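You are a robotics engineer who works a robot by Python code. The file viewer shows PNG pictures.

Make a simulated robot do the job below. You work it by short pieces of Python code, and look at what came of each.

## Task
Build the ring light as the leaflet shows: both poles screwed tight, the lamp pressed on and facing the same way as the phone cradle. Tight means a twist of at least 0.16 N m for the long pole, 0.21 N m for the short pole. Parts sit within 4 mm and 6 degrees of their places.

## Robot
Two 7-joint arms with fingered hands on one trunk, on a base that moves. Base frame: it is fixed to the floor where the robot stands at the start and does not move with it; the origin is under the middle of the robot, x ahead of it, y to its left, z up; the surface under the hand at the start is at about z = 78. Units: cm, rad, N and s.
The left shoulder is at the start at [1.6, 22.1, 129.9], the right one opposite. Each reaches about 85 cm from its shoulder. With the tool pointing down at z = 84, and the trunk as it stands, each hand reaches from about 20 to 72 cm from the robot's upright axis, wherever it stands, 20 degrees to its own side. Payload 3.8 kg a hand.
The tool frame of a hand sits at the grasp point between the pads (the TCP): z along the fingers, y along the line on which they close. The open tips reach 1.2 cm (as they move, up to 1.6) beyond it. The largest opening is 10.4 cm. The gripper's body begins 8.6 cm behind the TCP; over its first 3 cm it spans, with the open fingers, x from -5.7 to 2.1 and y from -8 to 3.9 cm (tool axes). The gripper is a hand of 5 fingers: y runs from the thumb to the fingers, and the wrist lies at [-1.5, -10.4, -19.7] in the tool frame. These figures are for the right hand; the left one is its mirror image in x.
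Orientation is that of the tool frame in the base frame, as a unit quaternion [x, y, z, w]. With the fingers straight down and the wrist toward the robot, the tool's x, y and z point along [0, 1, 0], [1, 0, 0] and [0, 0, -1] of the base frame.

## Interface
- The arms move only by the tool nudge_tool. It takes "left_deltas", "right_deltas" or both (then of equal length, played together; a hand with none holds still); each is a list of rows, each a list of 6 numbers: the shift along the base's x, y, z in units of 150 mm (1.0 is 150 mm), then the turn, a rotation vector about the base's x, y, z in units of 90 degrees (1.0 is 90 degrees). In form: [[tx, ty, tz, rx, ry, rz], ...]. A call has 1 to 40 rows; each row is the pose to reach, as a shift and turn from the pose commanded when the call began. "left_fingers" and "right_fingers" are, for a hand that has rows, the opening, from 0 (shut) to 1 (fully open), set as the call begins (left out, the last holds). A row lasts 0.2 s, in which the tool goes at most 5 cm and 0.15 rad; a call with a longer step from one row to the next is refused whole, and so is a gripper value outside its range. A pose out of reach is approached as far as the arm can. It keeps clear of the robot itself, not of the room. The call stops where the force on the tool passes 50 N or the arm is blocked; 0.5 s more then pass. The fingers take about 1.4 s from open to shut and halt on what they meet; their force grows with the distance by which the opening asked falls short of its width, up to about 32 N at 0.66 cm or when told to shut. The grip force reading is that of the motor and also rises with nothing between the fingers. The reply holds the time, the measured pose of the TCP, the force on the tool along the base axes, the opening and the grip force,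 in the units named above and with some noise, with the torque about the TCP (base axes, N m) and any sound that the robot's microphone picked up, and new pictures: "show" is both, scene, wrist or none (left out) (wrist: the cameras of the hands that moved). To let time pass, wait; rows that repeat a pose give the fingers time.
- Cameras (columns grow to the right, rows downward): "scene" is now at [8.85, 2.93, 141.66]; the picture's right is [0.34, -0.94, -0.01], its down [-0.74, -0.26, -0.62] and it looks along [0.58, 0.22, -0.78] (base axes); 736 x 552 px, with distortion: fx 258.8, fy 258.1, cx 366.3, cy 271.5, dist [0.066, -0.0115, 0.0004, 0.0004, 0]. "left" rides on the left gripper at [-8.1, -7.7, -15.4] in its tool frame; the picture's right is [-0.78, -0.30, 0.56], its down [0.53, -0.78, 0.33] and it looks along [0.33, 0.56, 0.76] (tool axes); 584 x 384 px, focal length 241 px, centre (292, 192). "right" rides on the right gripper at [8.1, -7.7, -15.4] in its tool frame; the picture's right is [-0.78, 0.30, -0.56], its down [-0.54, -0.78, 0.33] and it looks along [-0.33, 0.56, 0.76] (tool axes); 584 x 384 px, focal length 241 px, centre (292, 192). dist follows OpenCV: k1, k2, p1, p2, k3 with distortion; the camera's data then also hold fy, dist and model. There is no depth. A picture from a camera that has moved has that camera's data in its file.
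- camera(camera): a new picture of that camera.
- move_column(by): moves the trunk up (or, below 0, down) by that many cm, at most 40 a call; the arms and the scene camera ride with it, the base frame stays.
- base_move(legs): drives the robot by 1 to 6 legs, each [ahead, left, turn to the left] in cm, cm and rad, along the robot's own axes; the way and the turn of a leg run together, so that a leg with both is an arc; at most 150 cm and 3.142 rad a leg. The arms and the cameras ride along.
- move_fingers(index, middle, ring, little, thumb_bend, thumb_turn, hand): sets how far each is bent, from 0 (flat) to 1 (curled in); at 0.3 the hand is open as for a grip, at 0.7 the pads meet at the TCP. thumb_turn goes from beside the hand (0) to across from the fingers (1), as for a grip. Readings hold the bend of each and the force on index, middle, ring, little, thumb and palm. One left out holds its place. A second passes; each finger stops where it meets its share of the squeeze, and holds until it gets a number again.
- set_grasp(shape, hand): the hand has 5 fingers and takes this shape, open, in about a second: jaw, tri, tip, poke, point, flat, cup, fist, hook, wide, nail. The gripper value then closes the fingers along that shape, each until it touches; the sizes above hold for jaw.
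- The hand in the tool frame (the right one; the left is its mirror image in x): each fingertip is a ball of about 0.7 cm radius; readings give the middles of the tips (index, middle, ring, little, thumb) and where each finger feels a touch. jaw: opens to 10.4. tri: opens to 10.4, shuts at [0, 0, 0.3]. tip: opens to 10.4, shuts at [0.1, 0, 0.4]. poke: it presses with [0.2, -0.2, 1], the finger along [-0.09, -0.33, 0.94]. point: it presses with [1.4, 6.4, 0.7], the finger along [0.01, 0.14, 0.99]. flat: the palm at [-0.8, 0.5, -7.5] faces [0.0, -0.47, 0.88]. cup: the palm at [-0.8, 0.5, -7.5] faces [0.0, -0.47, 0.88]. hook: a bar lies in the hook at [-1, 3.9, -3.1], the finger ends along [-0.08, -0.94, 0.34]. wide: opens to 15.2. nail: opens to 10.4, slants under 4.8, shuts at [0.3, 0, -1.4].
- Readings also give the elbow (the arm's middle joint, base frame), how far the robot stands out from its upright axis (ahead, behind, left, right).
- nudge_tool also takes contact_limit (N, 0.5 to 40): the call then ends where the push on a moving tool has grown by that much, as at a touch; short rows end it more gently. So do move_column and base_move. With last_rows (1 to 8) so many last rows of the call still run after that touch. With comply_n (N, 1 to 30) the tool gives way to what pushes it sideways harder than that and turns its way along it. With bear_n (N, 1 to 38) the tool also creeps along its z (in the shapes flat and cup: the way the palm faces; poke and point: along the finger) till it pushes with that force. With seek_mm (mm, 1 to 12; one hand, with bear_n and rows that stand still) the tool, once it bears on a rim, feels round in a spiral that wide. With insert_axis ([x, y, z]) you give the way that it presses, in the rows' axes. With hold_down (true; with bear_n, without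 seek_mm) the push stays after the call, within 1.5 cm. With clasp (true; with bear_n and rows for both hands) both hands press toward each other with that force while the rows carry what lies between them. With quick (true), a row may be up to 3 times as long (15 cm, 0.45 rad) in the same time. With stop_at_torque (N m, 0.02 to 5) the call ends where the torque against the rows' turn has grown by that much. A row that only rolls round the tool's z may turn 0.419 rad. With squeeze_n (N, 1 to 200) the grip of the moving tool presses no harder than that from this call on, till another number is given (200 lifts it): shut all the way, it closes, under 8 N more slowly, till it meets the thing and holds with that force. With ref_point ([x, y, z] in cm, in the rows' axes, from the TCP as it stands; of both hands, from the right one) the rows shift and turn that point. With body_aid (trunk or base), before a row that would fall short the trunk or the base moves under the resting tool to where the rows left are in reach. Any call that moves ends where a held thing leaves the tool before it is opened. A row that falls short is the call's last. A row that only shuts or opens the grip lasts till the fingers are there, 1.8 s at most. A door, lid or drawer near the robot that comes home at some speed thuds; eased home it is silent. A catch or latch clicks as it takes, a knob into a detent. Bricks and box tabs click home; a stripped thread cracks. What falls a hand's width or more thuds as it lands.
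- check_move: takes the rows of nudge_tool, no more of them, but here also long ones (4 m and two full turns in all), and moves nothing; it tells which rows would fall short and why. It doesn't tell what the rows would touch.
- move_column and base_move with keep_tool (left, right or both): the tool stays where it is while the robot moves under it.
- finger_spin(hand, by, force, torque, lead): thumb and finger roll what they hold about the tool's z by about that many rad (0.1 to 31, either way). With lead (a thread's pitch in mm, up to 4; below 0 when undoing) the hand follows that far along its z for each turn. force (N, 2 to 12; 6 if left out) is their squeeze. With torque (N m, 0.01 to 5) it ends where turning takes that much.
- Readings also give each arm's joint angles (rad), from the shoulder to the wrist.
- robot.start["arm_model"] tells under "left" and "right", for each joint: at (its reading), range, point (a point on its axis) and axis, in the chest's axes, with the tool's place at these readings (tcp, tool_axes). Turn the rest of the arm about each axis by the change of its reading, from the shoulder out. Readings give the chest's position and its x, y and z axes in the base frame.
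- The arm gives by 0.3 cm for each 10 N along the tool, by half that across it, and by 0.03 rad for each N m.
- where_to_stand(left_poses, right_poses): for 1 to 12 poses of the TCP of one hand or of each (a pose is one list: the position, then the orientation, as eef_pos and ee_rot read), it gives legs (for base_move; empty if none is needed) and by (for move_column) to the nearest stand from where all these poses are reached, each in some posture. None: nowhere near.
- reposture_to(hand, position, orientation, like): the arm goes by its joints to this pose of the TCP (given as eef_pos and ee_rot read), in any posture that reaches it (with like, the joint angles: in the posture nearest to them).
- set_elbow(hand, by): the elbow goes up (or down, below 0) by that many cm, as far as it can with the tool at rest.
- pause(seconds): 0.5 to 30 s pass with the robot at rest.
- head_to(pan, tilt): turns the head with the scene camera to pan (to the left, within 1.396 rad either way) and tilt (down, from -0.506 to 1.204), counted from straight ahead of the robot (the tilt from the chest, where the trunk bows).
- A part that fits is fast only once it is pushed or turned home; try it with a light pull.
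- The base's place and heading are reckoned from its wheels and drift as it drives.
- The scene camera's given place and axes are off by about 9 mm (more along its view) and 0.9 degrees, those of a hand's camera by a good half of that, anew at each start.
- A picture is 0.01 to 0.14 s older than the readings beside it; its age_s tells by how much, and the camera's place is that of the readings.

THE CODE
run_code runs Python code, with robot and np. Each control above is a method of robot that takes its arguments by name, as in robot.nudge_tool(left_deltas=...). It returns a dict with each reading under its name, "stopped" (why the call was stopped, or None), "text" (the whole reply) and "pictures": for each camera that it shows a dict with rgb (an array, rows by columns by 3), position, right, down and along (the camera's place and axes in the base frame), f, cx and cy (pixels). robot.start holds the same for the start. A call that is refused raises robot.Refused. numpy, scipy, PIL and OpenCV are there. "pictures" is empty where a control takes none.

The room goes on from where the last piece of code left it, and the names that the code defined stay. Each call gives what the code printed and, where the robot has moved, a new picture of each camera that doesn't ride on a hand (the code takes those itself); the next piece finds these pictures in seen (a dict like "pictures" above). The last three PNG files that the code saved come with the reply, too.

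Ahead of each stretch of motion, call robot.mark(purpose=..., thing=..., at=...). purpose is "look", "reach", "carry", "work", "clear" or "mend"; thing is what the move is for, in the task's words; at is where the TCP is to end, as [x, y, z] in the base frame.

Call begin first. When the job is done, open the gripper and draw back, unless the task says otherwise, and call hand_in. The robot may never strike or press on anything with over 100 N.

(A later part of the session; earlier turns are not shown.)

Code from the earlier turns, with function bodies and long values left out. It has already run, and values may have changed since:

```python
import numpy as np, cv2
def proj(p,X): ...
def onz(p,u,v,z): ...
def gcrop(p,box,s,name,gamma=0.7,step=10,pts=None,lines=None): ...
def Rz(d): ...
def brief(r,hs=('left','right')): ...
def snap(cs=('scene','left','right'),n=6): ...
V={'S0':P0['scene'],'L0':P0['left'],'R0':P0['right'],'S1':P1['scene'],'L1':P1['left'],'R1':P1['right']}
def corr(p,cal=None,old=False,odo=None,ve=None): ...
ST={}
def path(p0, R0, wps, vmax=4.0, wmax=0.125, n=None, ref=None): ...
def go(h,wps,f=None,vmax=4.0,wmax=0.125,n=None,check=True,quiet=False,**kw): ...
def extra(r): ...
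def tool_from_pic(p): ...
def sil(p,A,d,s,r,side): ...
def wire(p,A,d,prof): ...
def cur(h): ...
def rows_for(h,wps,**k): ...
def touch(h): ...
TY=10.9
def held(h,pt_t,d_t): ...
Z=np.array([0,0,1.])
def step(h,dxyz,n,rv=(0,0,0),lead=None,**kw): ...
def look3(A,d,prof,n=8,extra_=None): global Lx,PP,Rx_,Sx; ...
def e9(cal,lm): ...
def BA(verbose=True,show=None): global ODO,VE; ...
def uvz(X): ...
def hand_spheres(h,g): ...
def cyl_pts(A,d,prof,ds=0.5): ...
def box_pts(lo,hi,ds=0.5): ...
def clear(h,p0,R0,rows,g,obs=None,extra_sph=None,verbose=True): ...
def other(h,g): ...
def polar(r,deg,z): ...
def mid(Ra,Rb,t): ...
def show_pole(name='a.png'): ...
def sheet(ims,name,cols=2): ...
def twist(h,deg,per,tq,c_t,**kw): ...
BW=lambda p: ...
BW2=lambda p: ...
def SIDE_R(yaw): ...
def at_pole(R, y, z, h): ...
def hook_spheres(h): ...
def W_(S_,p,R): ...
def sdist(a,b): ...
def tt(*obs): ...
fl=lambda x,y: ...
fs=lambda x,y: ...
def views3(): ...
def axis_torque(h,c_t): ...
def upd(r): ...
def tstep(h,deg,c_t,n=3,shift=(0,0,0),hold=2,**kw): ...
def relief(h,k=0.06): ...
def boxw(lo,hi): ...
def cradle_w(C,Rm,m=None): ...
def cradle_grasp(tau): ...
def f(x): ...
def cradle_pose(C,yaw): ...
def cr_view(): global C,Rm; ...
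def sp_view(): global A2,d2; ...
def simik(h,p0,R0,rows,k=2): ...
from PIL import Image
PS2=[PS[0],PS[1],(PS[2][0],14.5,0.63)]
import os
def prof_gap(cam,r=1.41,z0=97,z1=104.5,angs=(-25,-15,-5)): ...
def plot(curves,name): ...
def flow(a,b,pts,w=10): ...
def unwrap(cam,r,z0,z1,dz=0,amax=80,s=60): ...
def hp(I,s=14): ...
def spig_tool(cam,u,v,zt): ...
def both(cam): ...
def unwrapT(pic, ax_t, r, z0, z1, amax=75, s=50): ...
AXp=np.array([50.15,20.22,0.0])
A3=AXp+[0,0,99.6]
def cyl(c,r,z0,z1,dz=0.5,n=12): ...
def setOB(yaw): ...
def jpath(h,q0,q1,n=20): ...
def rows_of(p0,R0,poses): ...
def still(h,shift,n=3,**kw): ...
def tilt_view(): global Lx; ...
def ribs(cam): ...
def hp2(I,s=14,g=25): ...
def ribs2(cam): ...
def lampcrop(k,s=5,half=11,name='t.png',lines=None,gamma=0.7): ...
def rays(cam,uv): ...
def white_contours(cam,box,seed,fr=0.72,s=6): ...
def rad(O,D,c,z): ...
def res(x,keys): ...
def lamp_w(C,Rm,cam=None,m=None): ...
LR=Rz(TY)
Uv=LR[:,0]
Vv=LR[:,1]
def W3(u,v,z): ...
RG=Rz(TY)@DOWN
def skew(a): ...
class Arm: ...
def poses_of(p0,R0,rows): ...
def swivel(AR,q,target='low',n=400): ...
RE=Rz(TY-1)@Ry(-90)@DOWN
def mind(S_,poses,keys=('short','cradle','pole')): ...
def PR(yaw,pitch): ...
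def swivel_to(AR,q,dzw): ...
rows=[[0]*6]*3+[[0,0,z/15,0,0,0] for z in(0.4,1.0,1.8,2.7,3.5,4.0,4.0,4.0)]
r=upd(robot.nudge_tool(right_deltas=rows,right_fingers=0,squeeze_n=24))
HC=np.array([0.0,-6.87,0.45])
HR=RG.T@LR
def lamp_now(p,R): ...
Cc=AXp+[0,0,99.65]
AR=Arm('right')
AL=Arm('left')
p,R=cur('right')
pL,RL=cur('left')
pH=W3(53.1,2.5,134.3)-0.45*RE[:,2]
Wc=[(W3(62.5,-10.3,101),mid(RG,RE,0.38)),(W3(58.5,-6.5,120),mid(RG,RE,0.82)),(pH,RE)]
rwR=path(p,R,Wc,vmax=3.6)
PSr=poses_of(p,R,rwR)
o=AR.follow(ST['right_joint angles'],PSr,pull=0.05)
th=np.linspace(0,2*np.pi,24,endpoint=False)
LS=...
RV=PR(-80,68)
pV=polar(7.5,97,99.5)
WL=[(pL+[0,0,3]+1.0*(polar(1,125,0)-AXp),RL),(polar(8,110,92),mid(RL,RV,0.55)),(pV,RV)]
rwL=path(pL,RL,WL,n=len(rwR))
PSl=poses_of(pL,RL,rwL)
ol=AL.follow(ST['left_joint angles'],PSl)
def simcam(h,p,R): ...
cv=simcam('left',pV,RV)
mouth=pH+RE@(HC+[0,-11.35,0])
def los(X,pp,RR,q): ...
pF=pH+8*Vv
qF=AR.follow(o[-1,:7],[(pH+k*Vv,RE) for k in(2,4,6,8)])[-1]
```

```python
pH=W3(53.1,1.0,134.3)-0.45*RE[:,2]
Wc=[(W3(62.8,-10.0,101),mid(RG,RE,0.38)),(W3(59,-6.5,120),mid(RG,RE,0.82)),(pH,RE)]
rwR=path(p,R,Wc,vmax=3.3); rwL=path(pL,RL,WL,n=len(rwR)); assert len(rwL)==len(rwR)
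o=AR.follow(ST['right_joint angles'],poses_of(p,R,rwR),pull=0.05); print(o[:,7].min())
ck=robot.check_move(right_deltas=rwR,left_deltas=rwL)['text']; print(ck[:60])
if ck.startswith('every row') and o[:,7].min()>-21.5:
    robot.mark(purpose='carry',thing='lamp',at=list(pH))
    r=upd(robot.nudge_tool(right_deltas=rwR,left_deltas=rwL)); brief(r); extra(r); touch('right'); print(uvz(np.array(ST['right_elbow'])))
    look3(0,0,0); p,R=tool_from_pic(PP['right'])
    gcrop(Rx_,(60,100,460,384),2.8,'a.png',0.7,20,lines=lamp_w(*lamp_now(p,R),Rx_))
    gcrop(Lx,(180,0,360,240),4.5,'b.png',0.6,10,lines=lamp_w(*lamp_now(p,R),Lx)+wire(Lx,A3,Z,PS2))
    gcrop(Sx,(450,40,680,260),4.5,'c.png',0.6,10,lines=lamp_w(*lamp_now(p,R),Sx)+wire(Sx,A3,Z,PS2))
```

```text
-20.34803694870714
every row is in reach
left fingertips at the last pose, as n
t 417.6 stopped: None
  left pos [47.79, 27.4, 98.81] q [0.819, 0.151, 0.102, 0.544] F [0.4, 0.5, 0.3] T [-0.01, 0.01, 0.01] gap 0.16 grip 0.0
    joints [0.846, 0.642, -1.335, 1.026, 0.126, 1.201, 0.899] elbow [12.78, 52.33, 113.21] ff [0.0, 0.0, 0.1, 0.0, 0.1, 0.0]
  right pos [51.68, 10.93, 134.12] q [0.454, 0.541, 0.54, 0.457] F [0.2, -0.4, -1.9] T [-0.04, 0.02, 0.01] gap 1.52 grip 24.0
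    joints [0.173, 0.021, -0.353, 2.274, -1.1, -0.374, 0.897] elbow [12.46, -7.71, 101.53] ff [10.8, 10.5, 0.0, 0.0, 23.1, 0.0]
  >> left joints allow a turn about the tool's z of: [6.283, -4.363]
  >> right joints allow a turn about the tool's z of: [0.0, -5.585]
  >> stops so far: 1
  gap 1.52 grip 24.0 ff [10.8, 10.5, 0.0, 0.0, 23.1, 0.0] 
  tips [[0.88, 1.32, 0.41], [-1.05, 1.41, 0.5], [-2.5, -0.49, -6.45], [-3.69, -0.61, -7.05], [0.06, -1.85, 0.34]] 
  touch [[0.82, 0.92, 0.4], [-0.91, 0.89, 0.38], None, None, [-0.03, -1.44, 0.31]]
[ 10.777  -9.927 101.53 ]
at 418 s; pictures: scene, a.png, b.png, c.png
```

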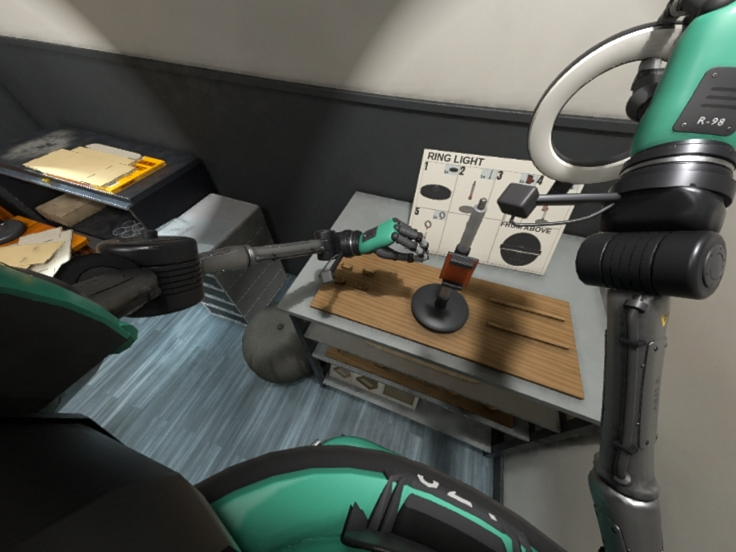

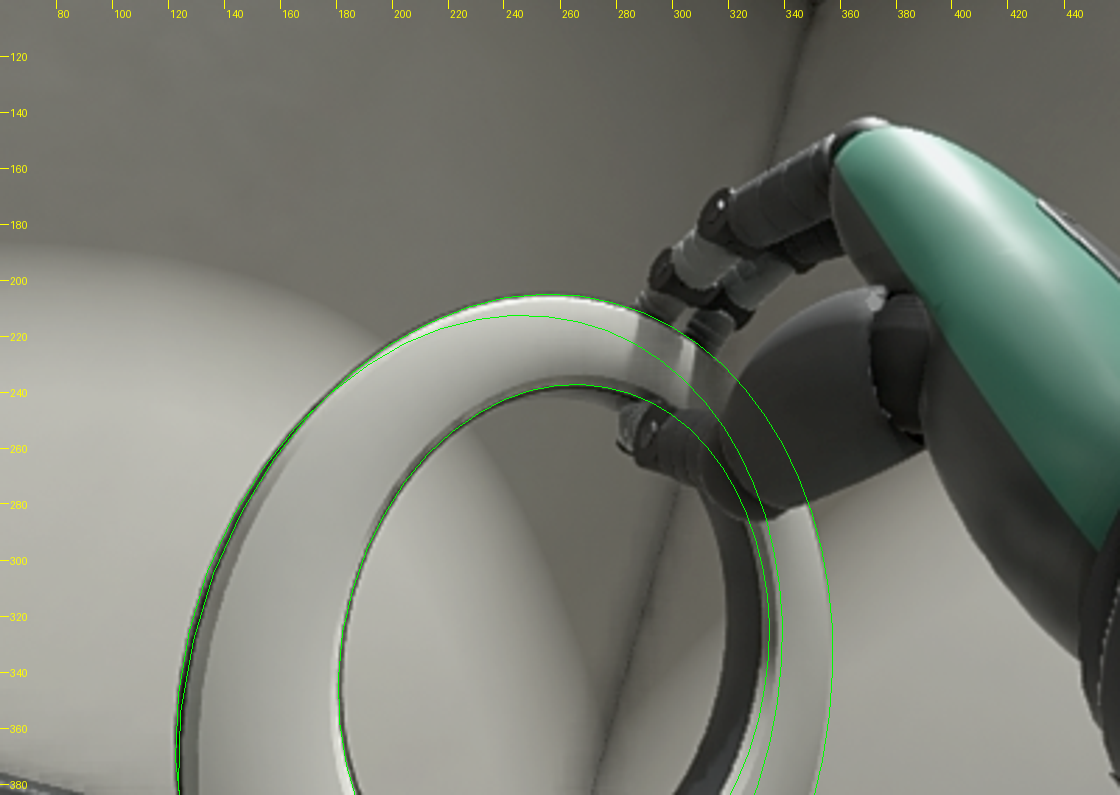

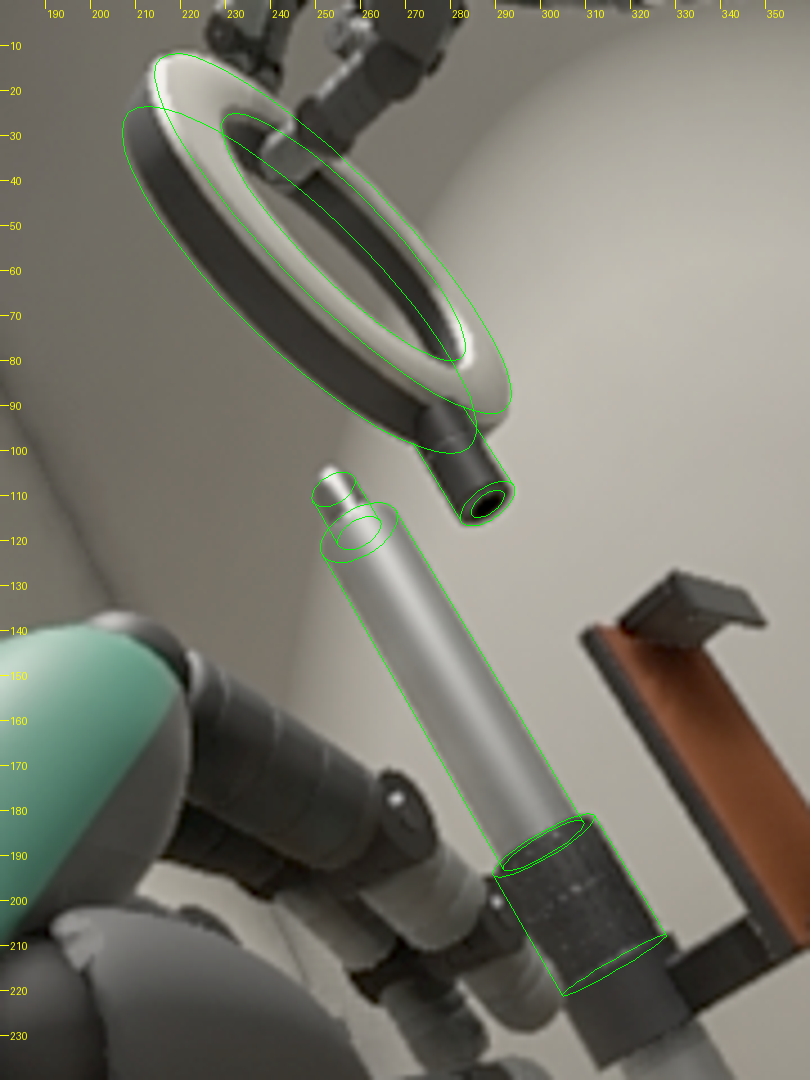

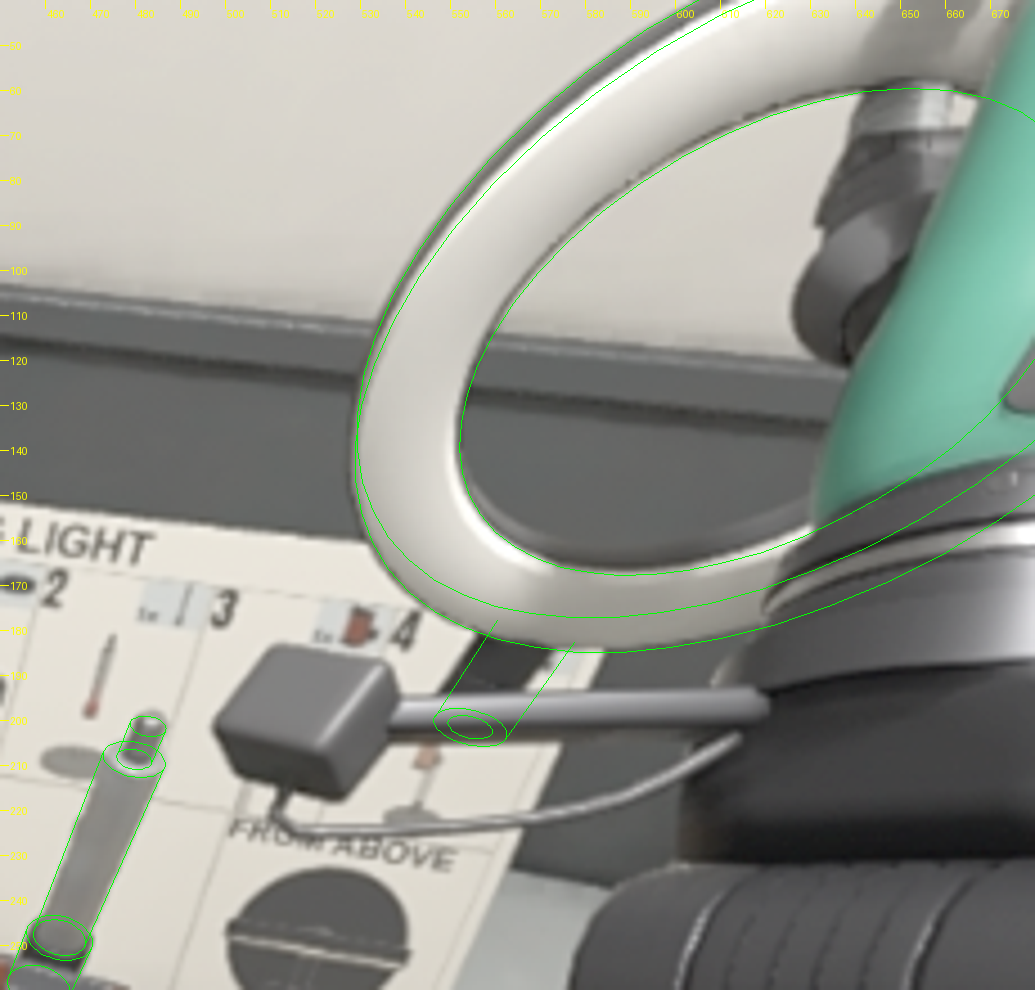

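```python
V['S24']=PP['scene']; V['L24']=PP['left']; V['R24']=PP['right']
MT=HC+[0.1,-11.35,0]
def tcp_for(zm,off=(0,0,0)): return AXp+[0,0,zm]+np.array(off)-RE@MT
pM=tcp_for(115.5); print(pM,p)
Wm=[(tcp_for(116.2,-3*Vv),RE),(pM,RE)]
rw=rows_for('right',Wm,vmax=2.2); print(len(rw),robot.check_move(right_deltas=rw)['text'])
robot.mark(purpose='carry',thing='lamp',at=list(tcp_for(112.65)))
r=go('right',Wm,vmax=2.2); print(uvz(np.array(ST['right_elbow'])))
def lampview():
    global p,R
    look3(0,0,0); p,R=tool_from_pic(PP['right']); m=p+R@MT; print('mouth-axis (U,V,z)',uvz(m-AXp).round(2),'yaw',(np.degrees(np.arctan2(R[1,2],R[0,2]))-TY).round(1),'y',uvz(R[:,1]).round(3))
    gcrop(Lx,(225,70,280,135),15,'a.png',0.6,5,lines=lamp_w(*lamp_now(p,R),Lx)+wire(Lx,A3,Z,PS2))
    gcrop(Lx,(225,70,280,135),15,'b.png',0.5,5)
    gcrop(Sx,(420,20,680,260),4,'c.png',0.6,10,lines=lamp_w(*lamp_now(p,R),Sx)+wire(Sx,A3,Z,PS2))
lampview()
```

```text
[ 49.724  20.044 133.72 ] [ 51.601  10.913 134.333]
7 every row is in reach
right fingertips at the last pose, as now bent (base frame): [[49.9, 20.9, 134.9], [50.3, 19.0, 135.0], [43.7, 16.3, 133.1], [43.4, 15.1, 133.0], [50.0, 20.0, 131.7]]
t 419.5 stopped: None
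  right pos [49.71, 20.07, 133.54] q [0.453, 0.545, 0.539, 0.455] F [0.3, 0.5, -1.4] T [0.02, 0.03, 0.03] gap 1.52 grip 23.7
    joints [0.421, 0.14, -0.73, 2.119, -1.335, -0.77, 1.154] elbow [19.13, -8.72, 103.77] ff [10.6, 10.6, 0.0, 0.0, 22.0, 0.0]
  >> right joints allow a turn about the tool's z of: [0.698, -5.76]
  >> stops so far: 1
[ 17.136 -12.18  103.77 ]
mouth-axis (U,V,z) [ -0.16   0.08 115.31] yaw -0.8 y [0.007 0.004 1.   ]
at 420 s; pictures: scene, a.png, b.png, c.png
```

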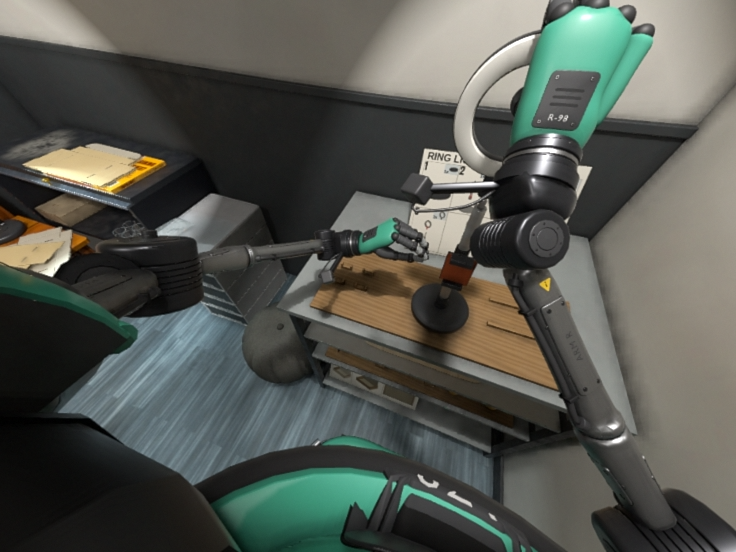

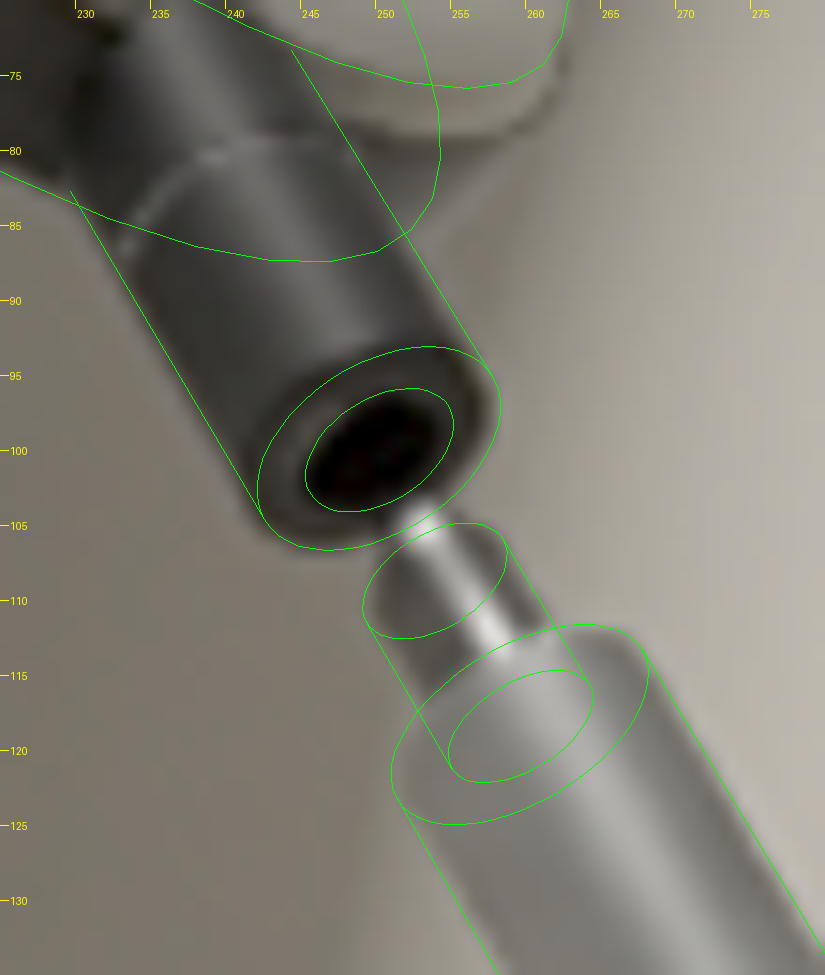

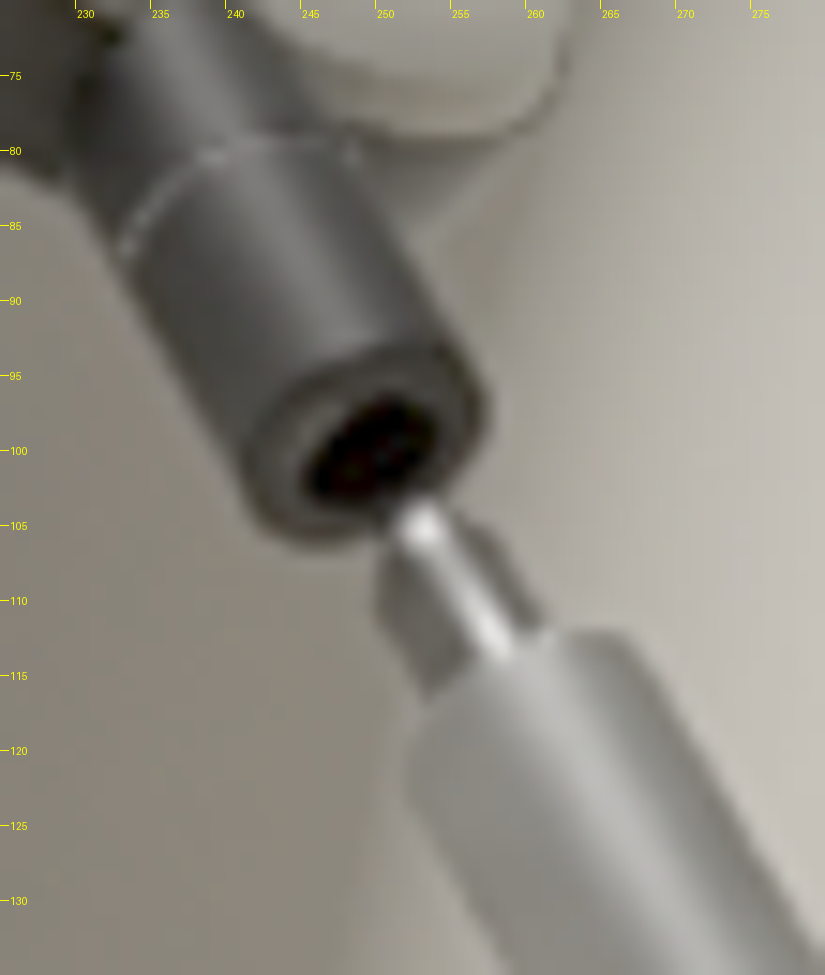

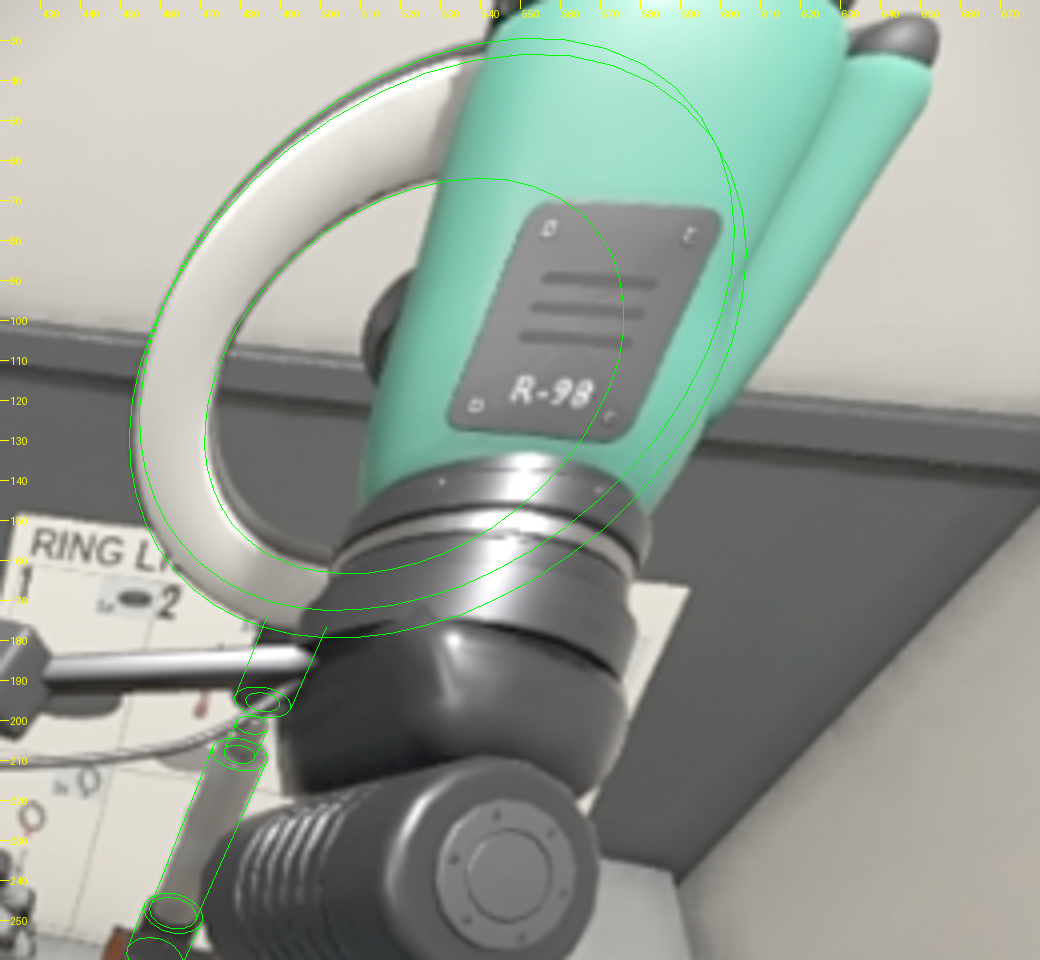

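```python
Sx=corr(snap(cs=('scene',),n=16)['scene'])
a=gcrop(Sx,(466,172,502,216),18,'a.png',0.7,5,lines=lamp_w(*lamp_now(p,R),Sx)+wire(Sx,A3,Z,PS2)+[sil(Sx,AXp,Z,np.array([112,120]),1.07,s) for s in(1,-1)])
b=gcrop(Sx,(466,172,502,216),18,'b.png',0.7,5)
im=Image.new('RGB',(a.width*2,a.height)); im.paste(a,(0,0)); im.paste(b,(a.width,0)); im.save('c.png'); os.remove('a.png'); os.remove('b.png')
```

```text
at 420 s; pictures: c.png
```

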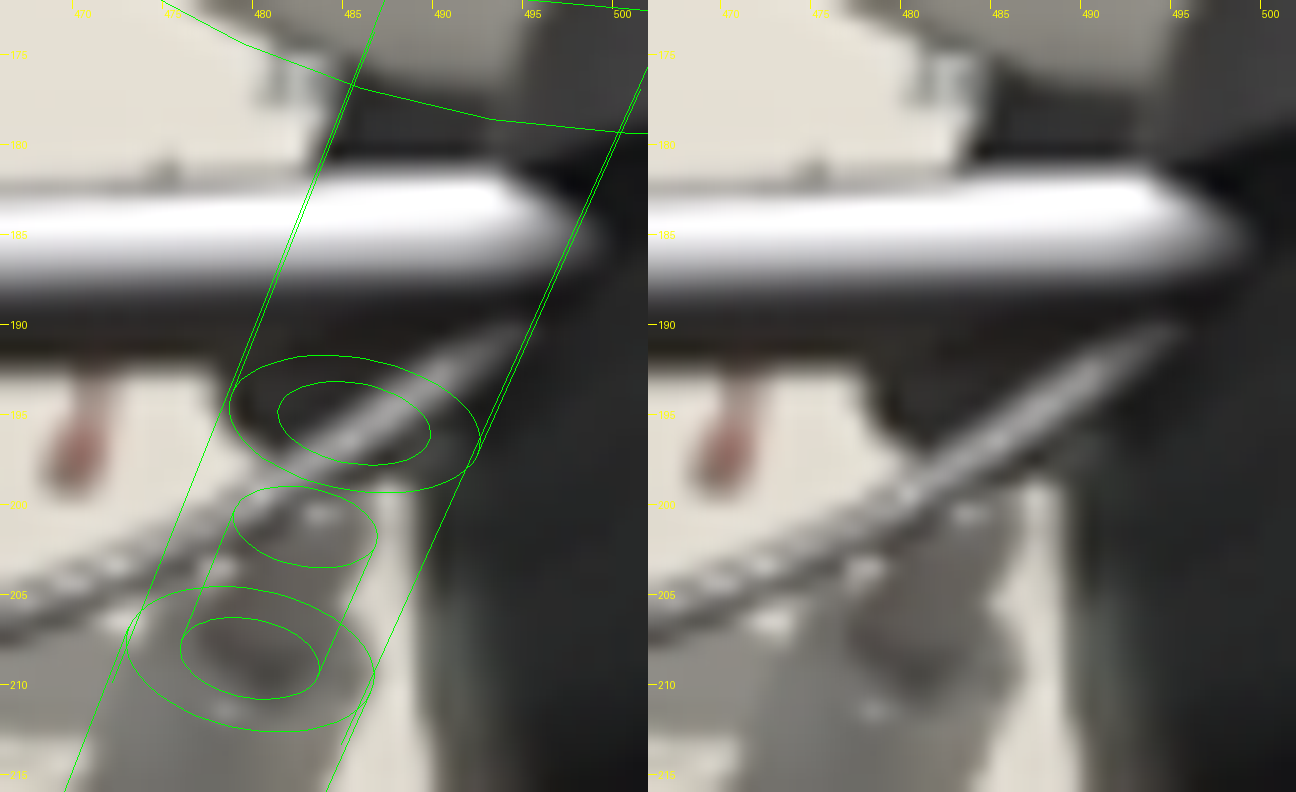

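```python
robot.mark(purpose='carry',thing='lamp',at=list(tcp_for(112.65)))
lead=-0.14*Vv
rows=[list((lead+[0,0,-z])/15)+[0,0,0] for z in np.arange(0.2,2.9,0.3)]
r=upd(robot.nudge_tool(right_deltas=rows,contact_limit=4)); brief(r,('right',)); extra(r); touch('right')
lampview()
```

```text
t 421.2 stopped: stopped in row 6 (right hand): the force on the tool changed by as much as was asked; the commanded pose now lies on the row's line, as far along as the tool got
  right pos [49.7, 19.86, 132.65] q [0.453, 0.545, 0.54, 0.455] F [-0.6, -0.2, -0.1] T [0.04, -0.01, 0.01] gap 1.46 grip 24.0
    joints [0.442, 0.199, -0.763, 2.119, -1.34, -0.819, 1.21] elbow [19.81, -10.6, 104.65] ff [11.8, 14.3, 0.0, 0.0, 23.8, 0.0]
  >> right joints allow a turn about the tool's z of: [0.873, -5.76]
  >> stops so far: 1
  >> stopped in row 6 (right hand): the force on the tool changed by as much as was asked; the commanded pose now lies on the row's line, as far along as the tool got
  gap 1.46 grip 24.0 ff [11.8, 14.3, 0.0, 0.0, 23.8, 0.0] 
  tips [[0.81, 1.43, 0.4], [-0.72, 1.4, 0.37], [-2.5, -0.49, -6.45], [-3.69, -0.61, -7.05], [0.11, -1.8, 0.25]] 
  touch [[0.88, 1.03, 0.37], [-0.66, 0.97, 0.33], None, None, [0.06, -1.5, 0.29]]
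mouth-axis (U,V,z) [ -0.21  -0.14 114.46] yaw -0.7 y [0.003 0.007 1.   ]
at 421 s; pictures: scene, a.png, b.png, c.png
```

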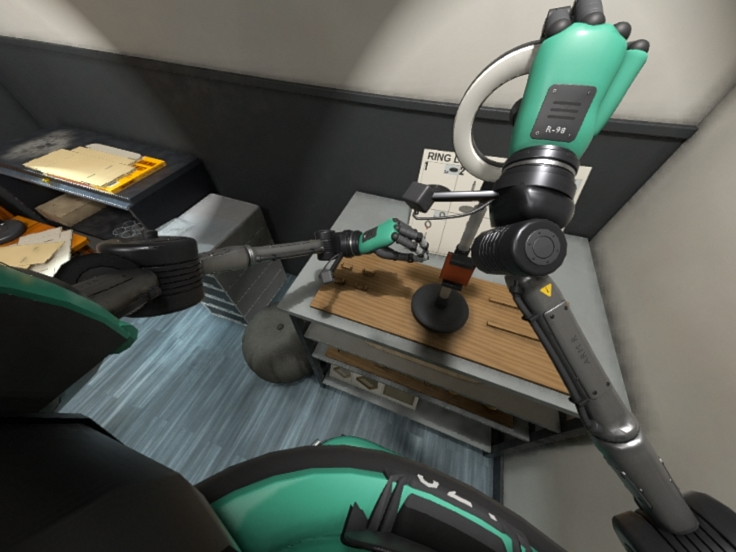

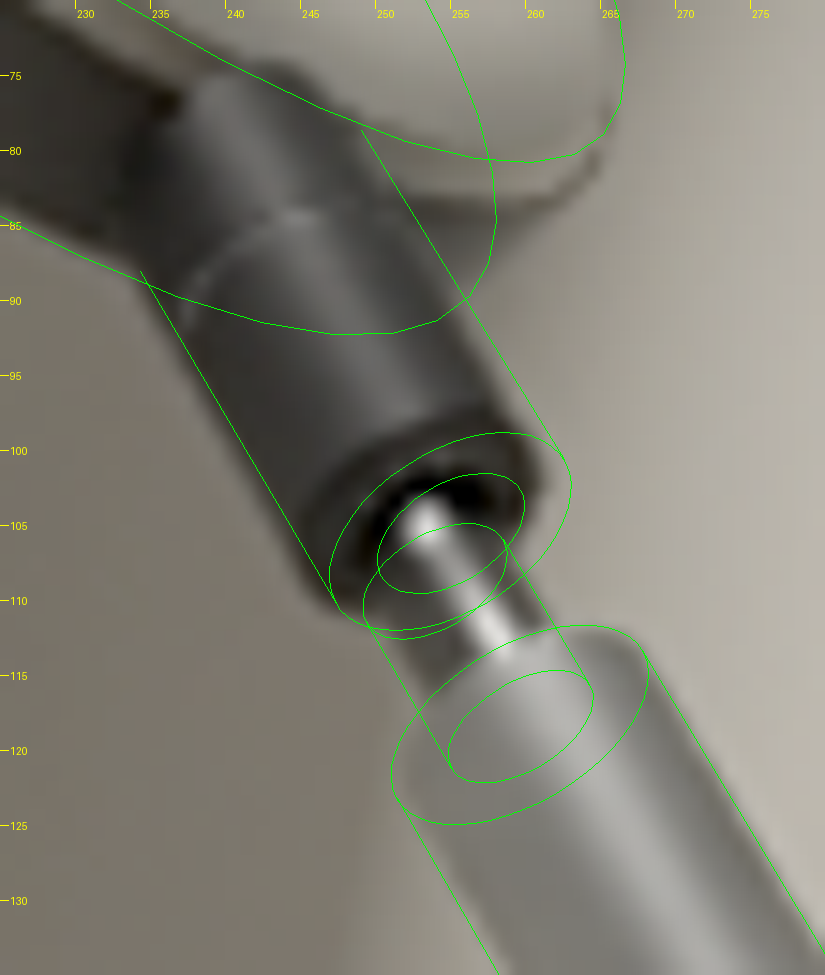

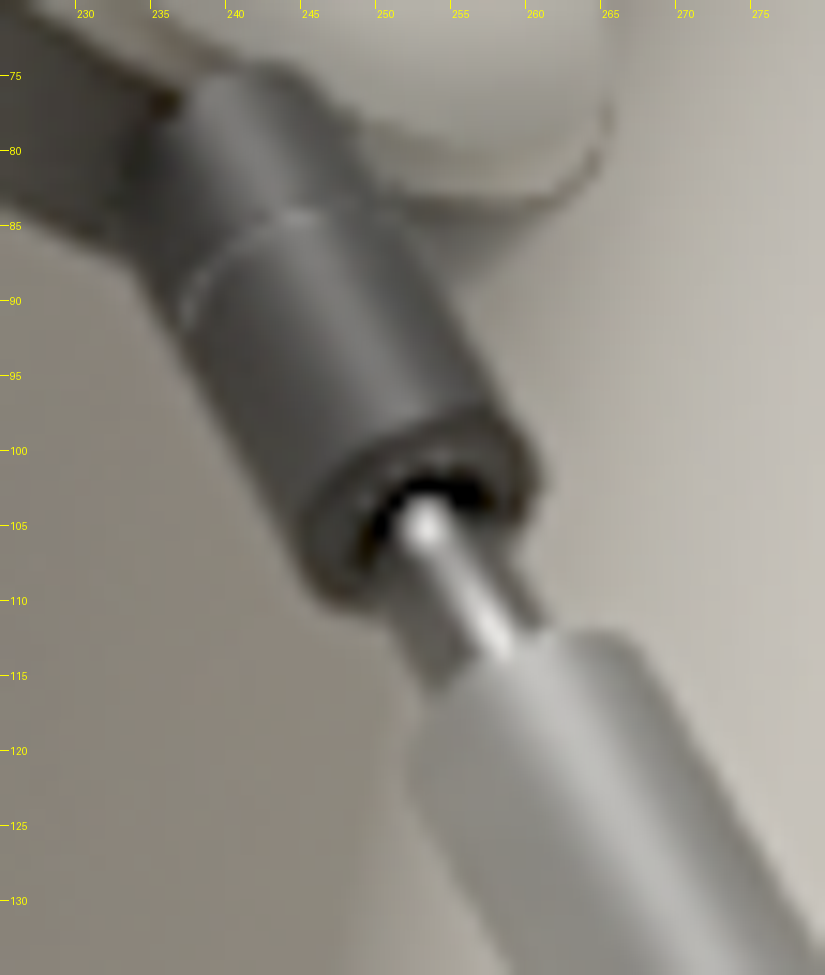

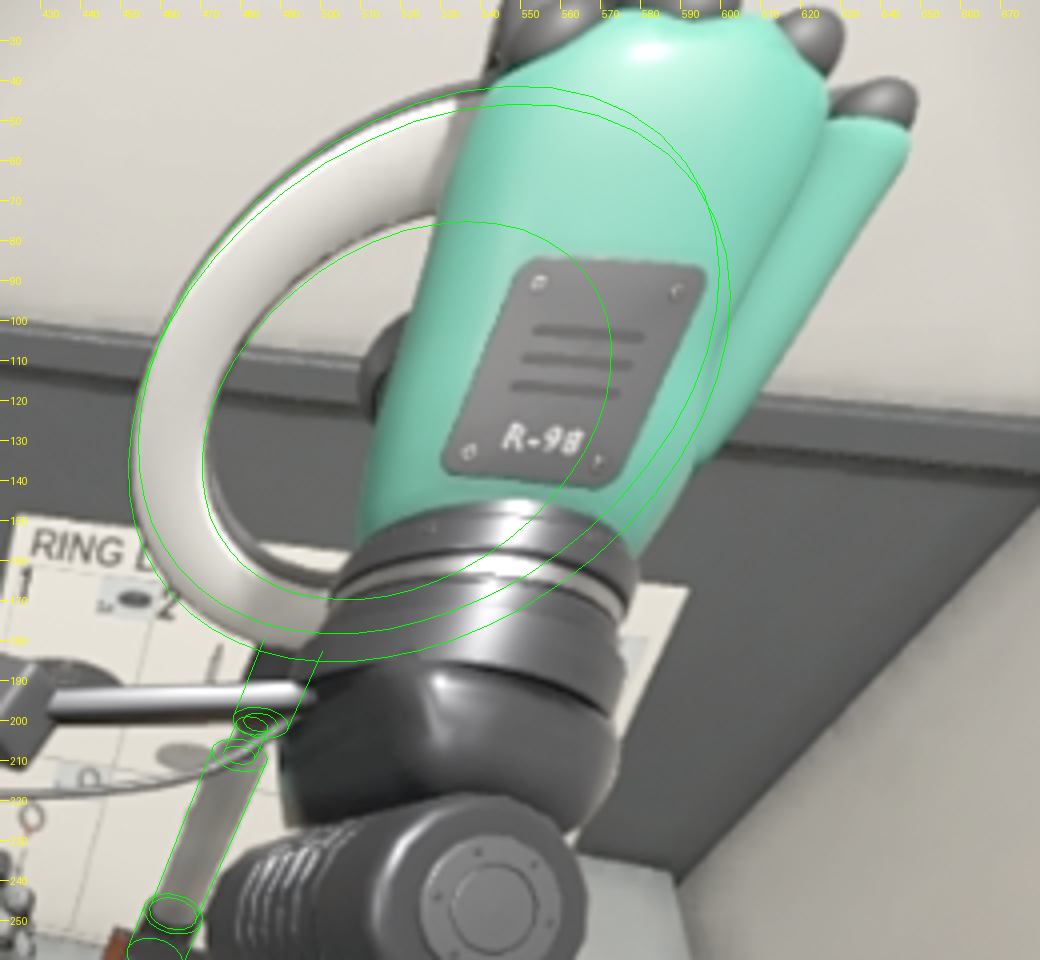

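```python
def scenezoom():
    global Sx
    Sx=corr(snap(cs=('scene',),n=16)['scene'])
    a=gcrop(Sx,(464,176,500,220),18,'t.png',0.7,5,lines=wire(Sx,A3,Z,PS2)[:8]+[sil(Sx,AXp,Z,np.array([112,120]),1.07,s) for s in(1,-1)])
    b=gcrop(Sx,(464,176,500,220),18,'t.png',0.7,5)
    im=Image.new('RGB',(a.width*2,a.height)); im.paste(a,(0,0)); im.paste(b,(a.width,0)); im.save('c.png'); os.remove('t.png')
scenezoom()
for z in (114.3,114.5,114.7): print(z,uvz(onz(Lx,252.7,104.5,z)-AXp).round(2))
print(proj(Lx,np.array([AXp+[0,0,114.5]])))
```

```text
114.3 [ -0.37   0.44 114.3 ]
114.5 [ -0.24   0.18 114.5 ]
114.7 [ -0.1   -0.08 114.7 ]
[[252.511 106.231]]
at 421 s; pictures: c.png
```

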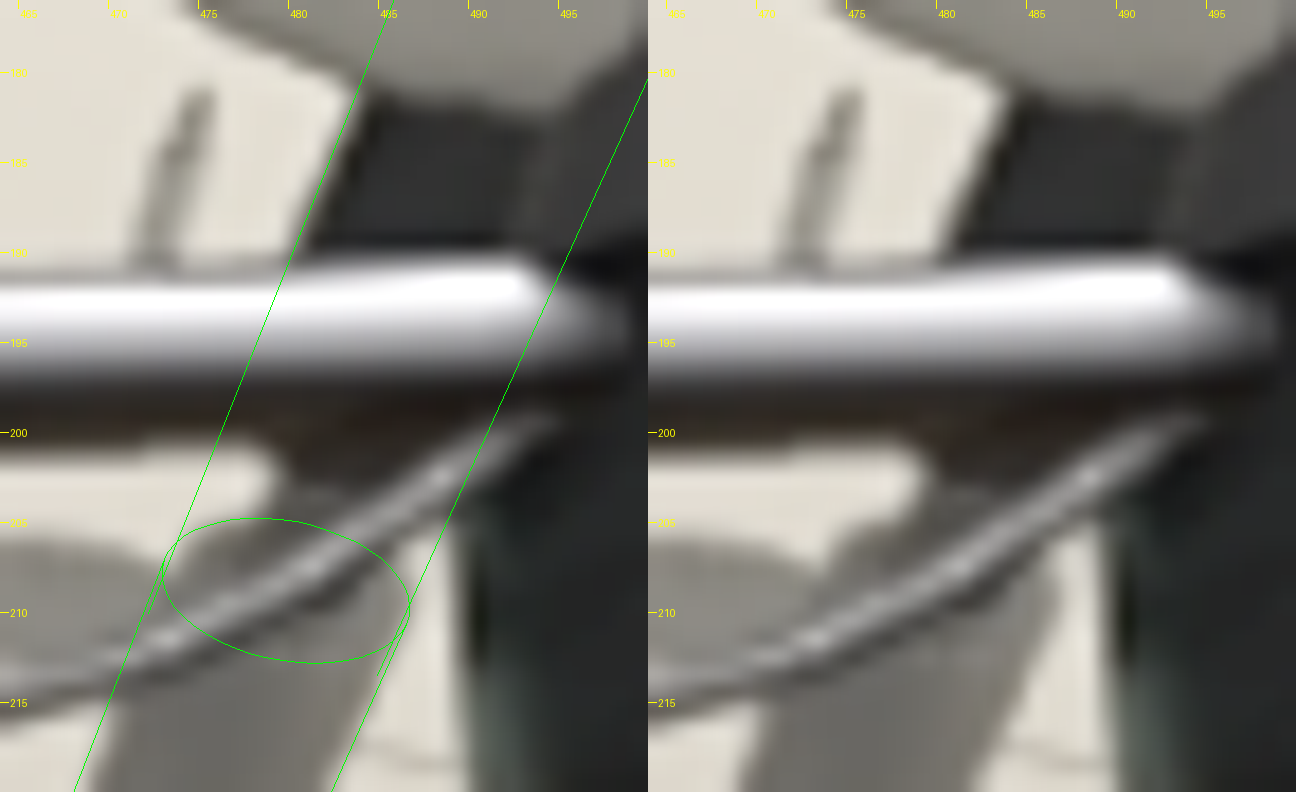

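```python
robot.mark(purpose='work',thing='lamp',at=list(tcp_for(112.65)))
rows=[list((0.06*Uv)/15)+[0,0,0]]*6
r=upd(robot.nudge_tool(right_deltas=rows,bear_n=8,insert_axis=[0,0,-1])); brief(r,('right',)); extra(r); touch('right'); print(r.get('right_mean force'))
lampview(); scenezoom()
```

```text
t 422.6 stopped: None
  right pos [49.62, 19.77, 132.64] q [0.452, 0.543, 0.542, 0.455] F [-0.3, 0.0, 6.0] T [0.0, -0.07, -0.02] gap 1.48 grip 23.7
    joints [0.44, 0.201, -0.766, 2.114, -1.356, -0.817, 1.227] elbow [19.87, -10.5, 104.28] ff [14.5, 15.4, 0.1, 0.1, 21.5, 0.0]
  >> right joints allow a turn about the tool's z of: [0.873, -5.76]
  >> stops so far: 1
  gap 1.48 grip 23.7 ff [14.5, 15.4, 0.1, 0.1, 21.5, 0.0] 
  tips [[0.93, 1.52, 0.47], [-0.67, 1.56, 0.39], [-2.5, -0.49, -6.45], [-3.69, -0.61, -7.05], [0.07, -1.73, 0.13]] 
  touch [[0.83, 1.07, 0.39], [-0.61, 1.16, 0.36], None, None, [0.05, -1.34, 0.2]]
[0.11, 0.28, 5.86]
mouth-axis (U,V,z) [ -0.08  -0.08 114.34] yaw -0.7 y [-0.002  0.006  1.   ]
at 423 s; pictures: scene, a.png, b.png, c.png
```

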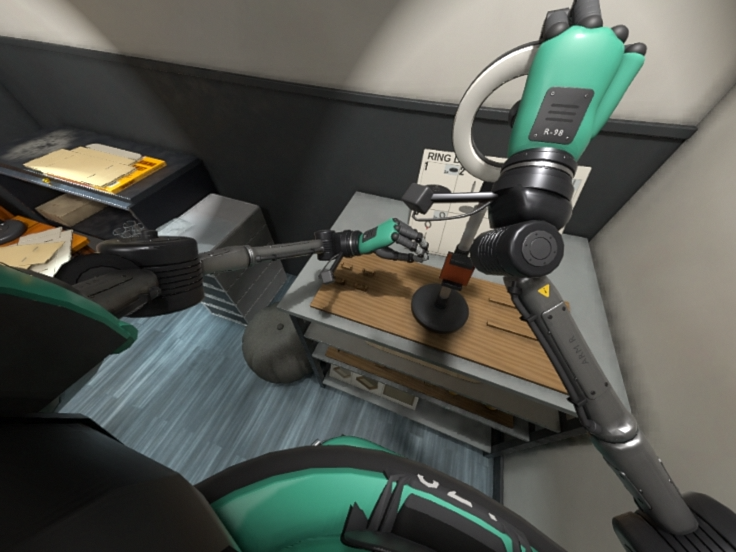

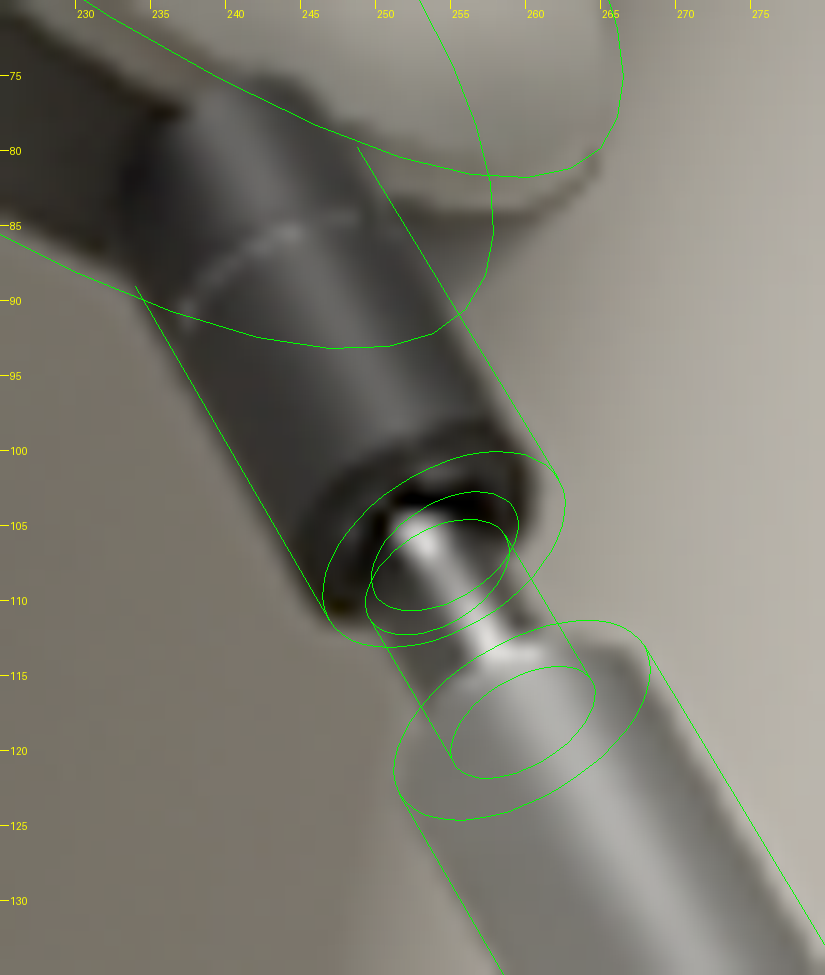

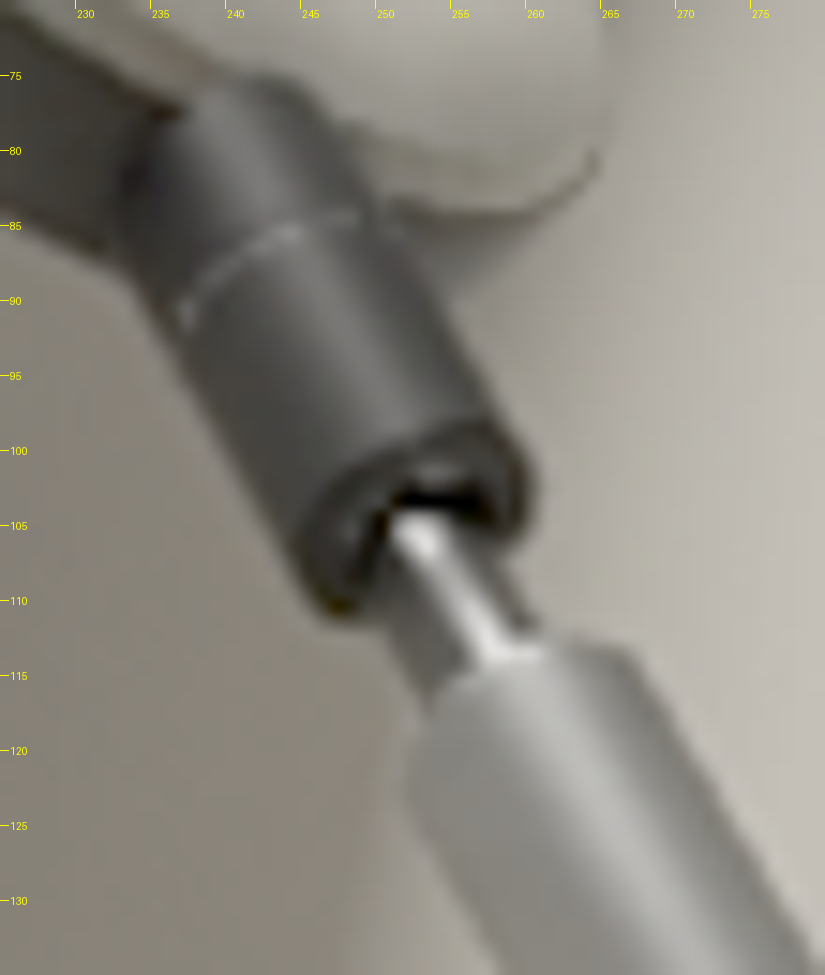

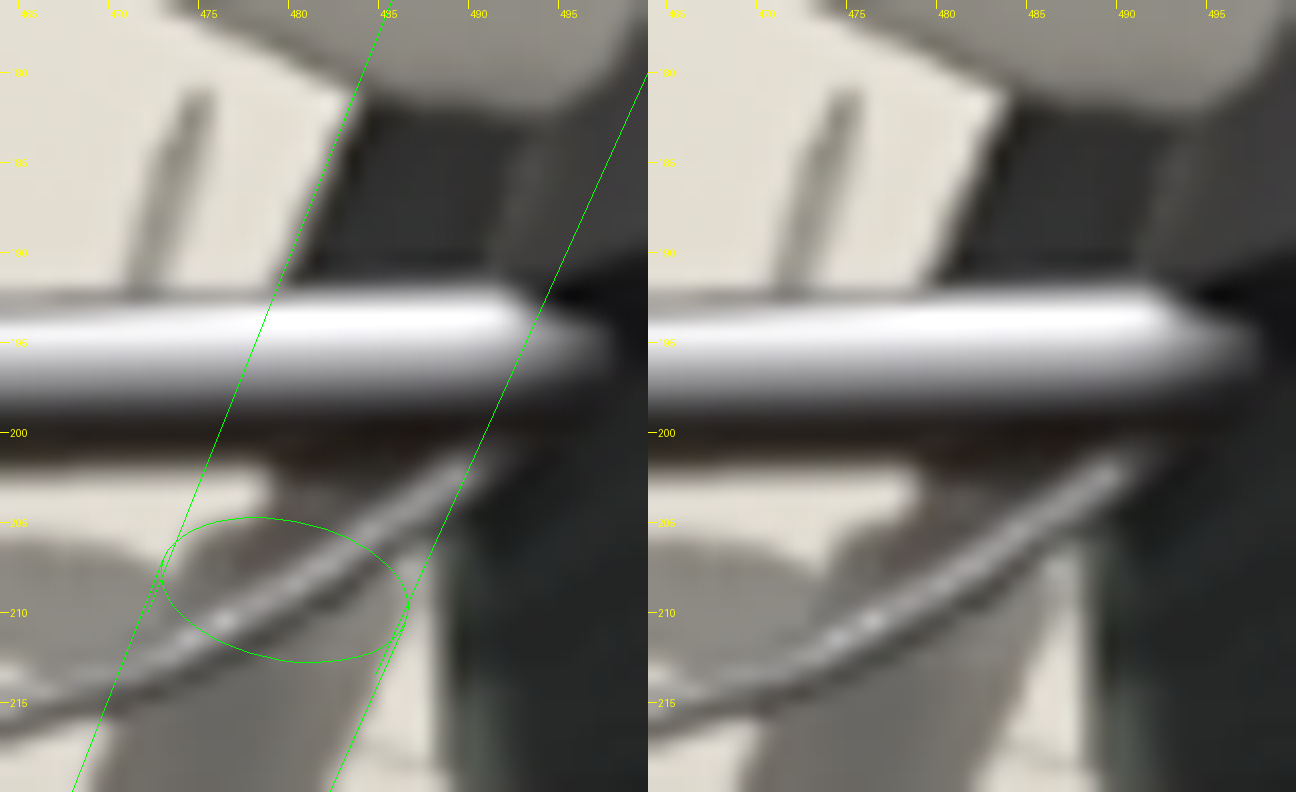

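```python
r=upd(robot.nudge_tool(right_deltas=[[0]*6]*7,bear_n=15,insert_axis=[0,0,-1])); brief(r,('right',)); extra(r); touch('right'); print(r.get('right_mean force'))
lampview(); scenezoom()
```

```text
t 424.1 stopped: None
  right pos [49.58, 19.75, 132.35] q [0.451, 0.539, 0.545, 0.458] F [0.3, 0.1, 13.8] T [-0.07, -0.18, -0.02] gap 1.52 grip 24.2
    joints [0.435, 0.206, -0.768, 2.108, -1.386, -0.819, 1.255] elbow [19.57, -10.94, 104.34] ff [16.1, 16.4, 0.1, 0.0, 18.4, 0.0]
  >> right joints allow a turn about the tool's z of: [0.873, -5.76]
  >> stops so far: 1
  gap 1.52 grip 24.2 ff [16.1, 16.4, 0.1, 0.0, 18.4, 0.0] 
  tips [[0.83, 1.68, 0.43], [-0.91, 1.61, 0.44], [-2.5, -0.49, -6.45], [-3.69, -0.61, -7.05], [0.02, -1.64, 0.22]] 
  touch [[0.69, 1.22, 0.55], [-0.82, 1.25, 0.48], None, None, [0.02, -1.02, 0.1]]
[-0.09, -0.09, 11.16]
mouth-axis (U,V,z) [  0.    -0.14 114.14] yaw -0.9 y [-0.013  0.002  1.   ]
at 424 s; pictures: scene, a.png, b.png, c.png
```

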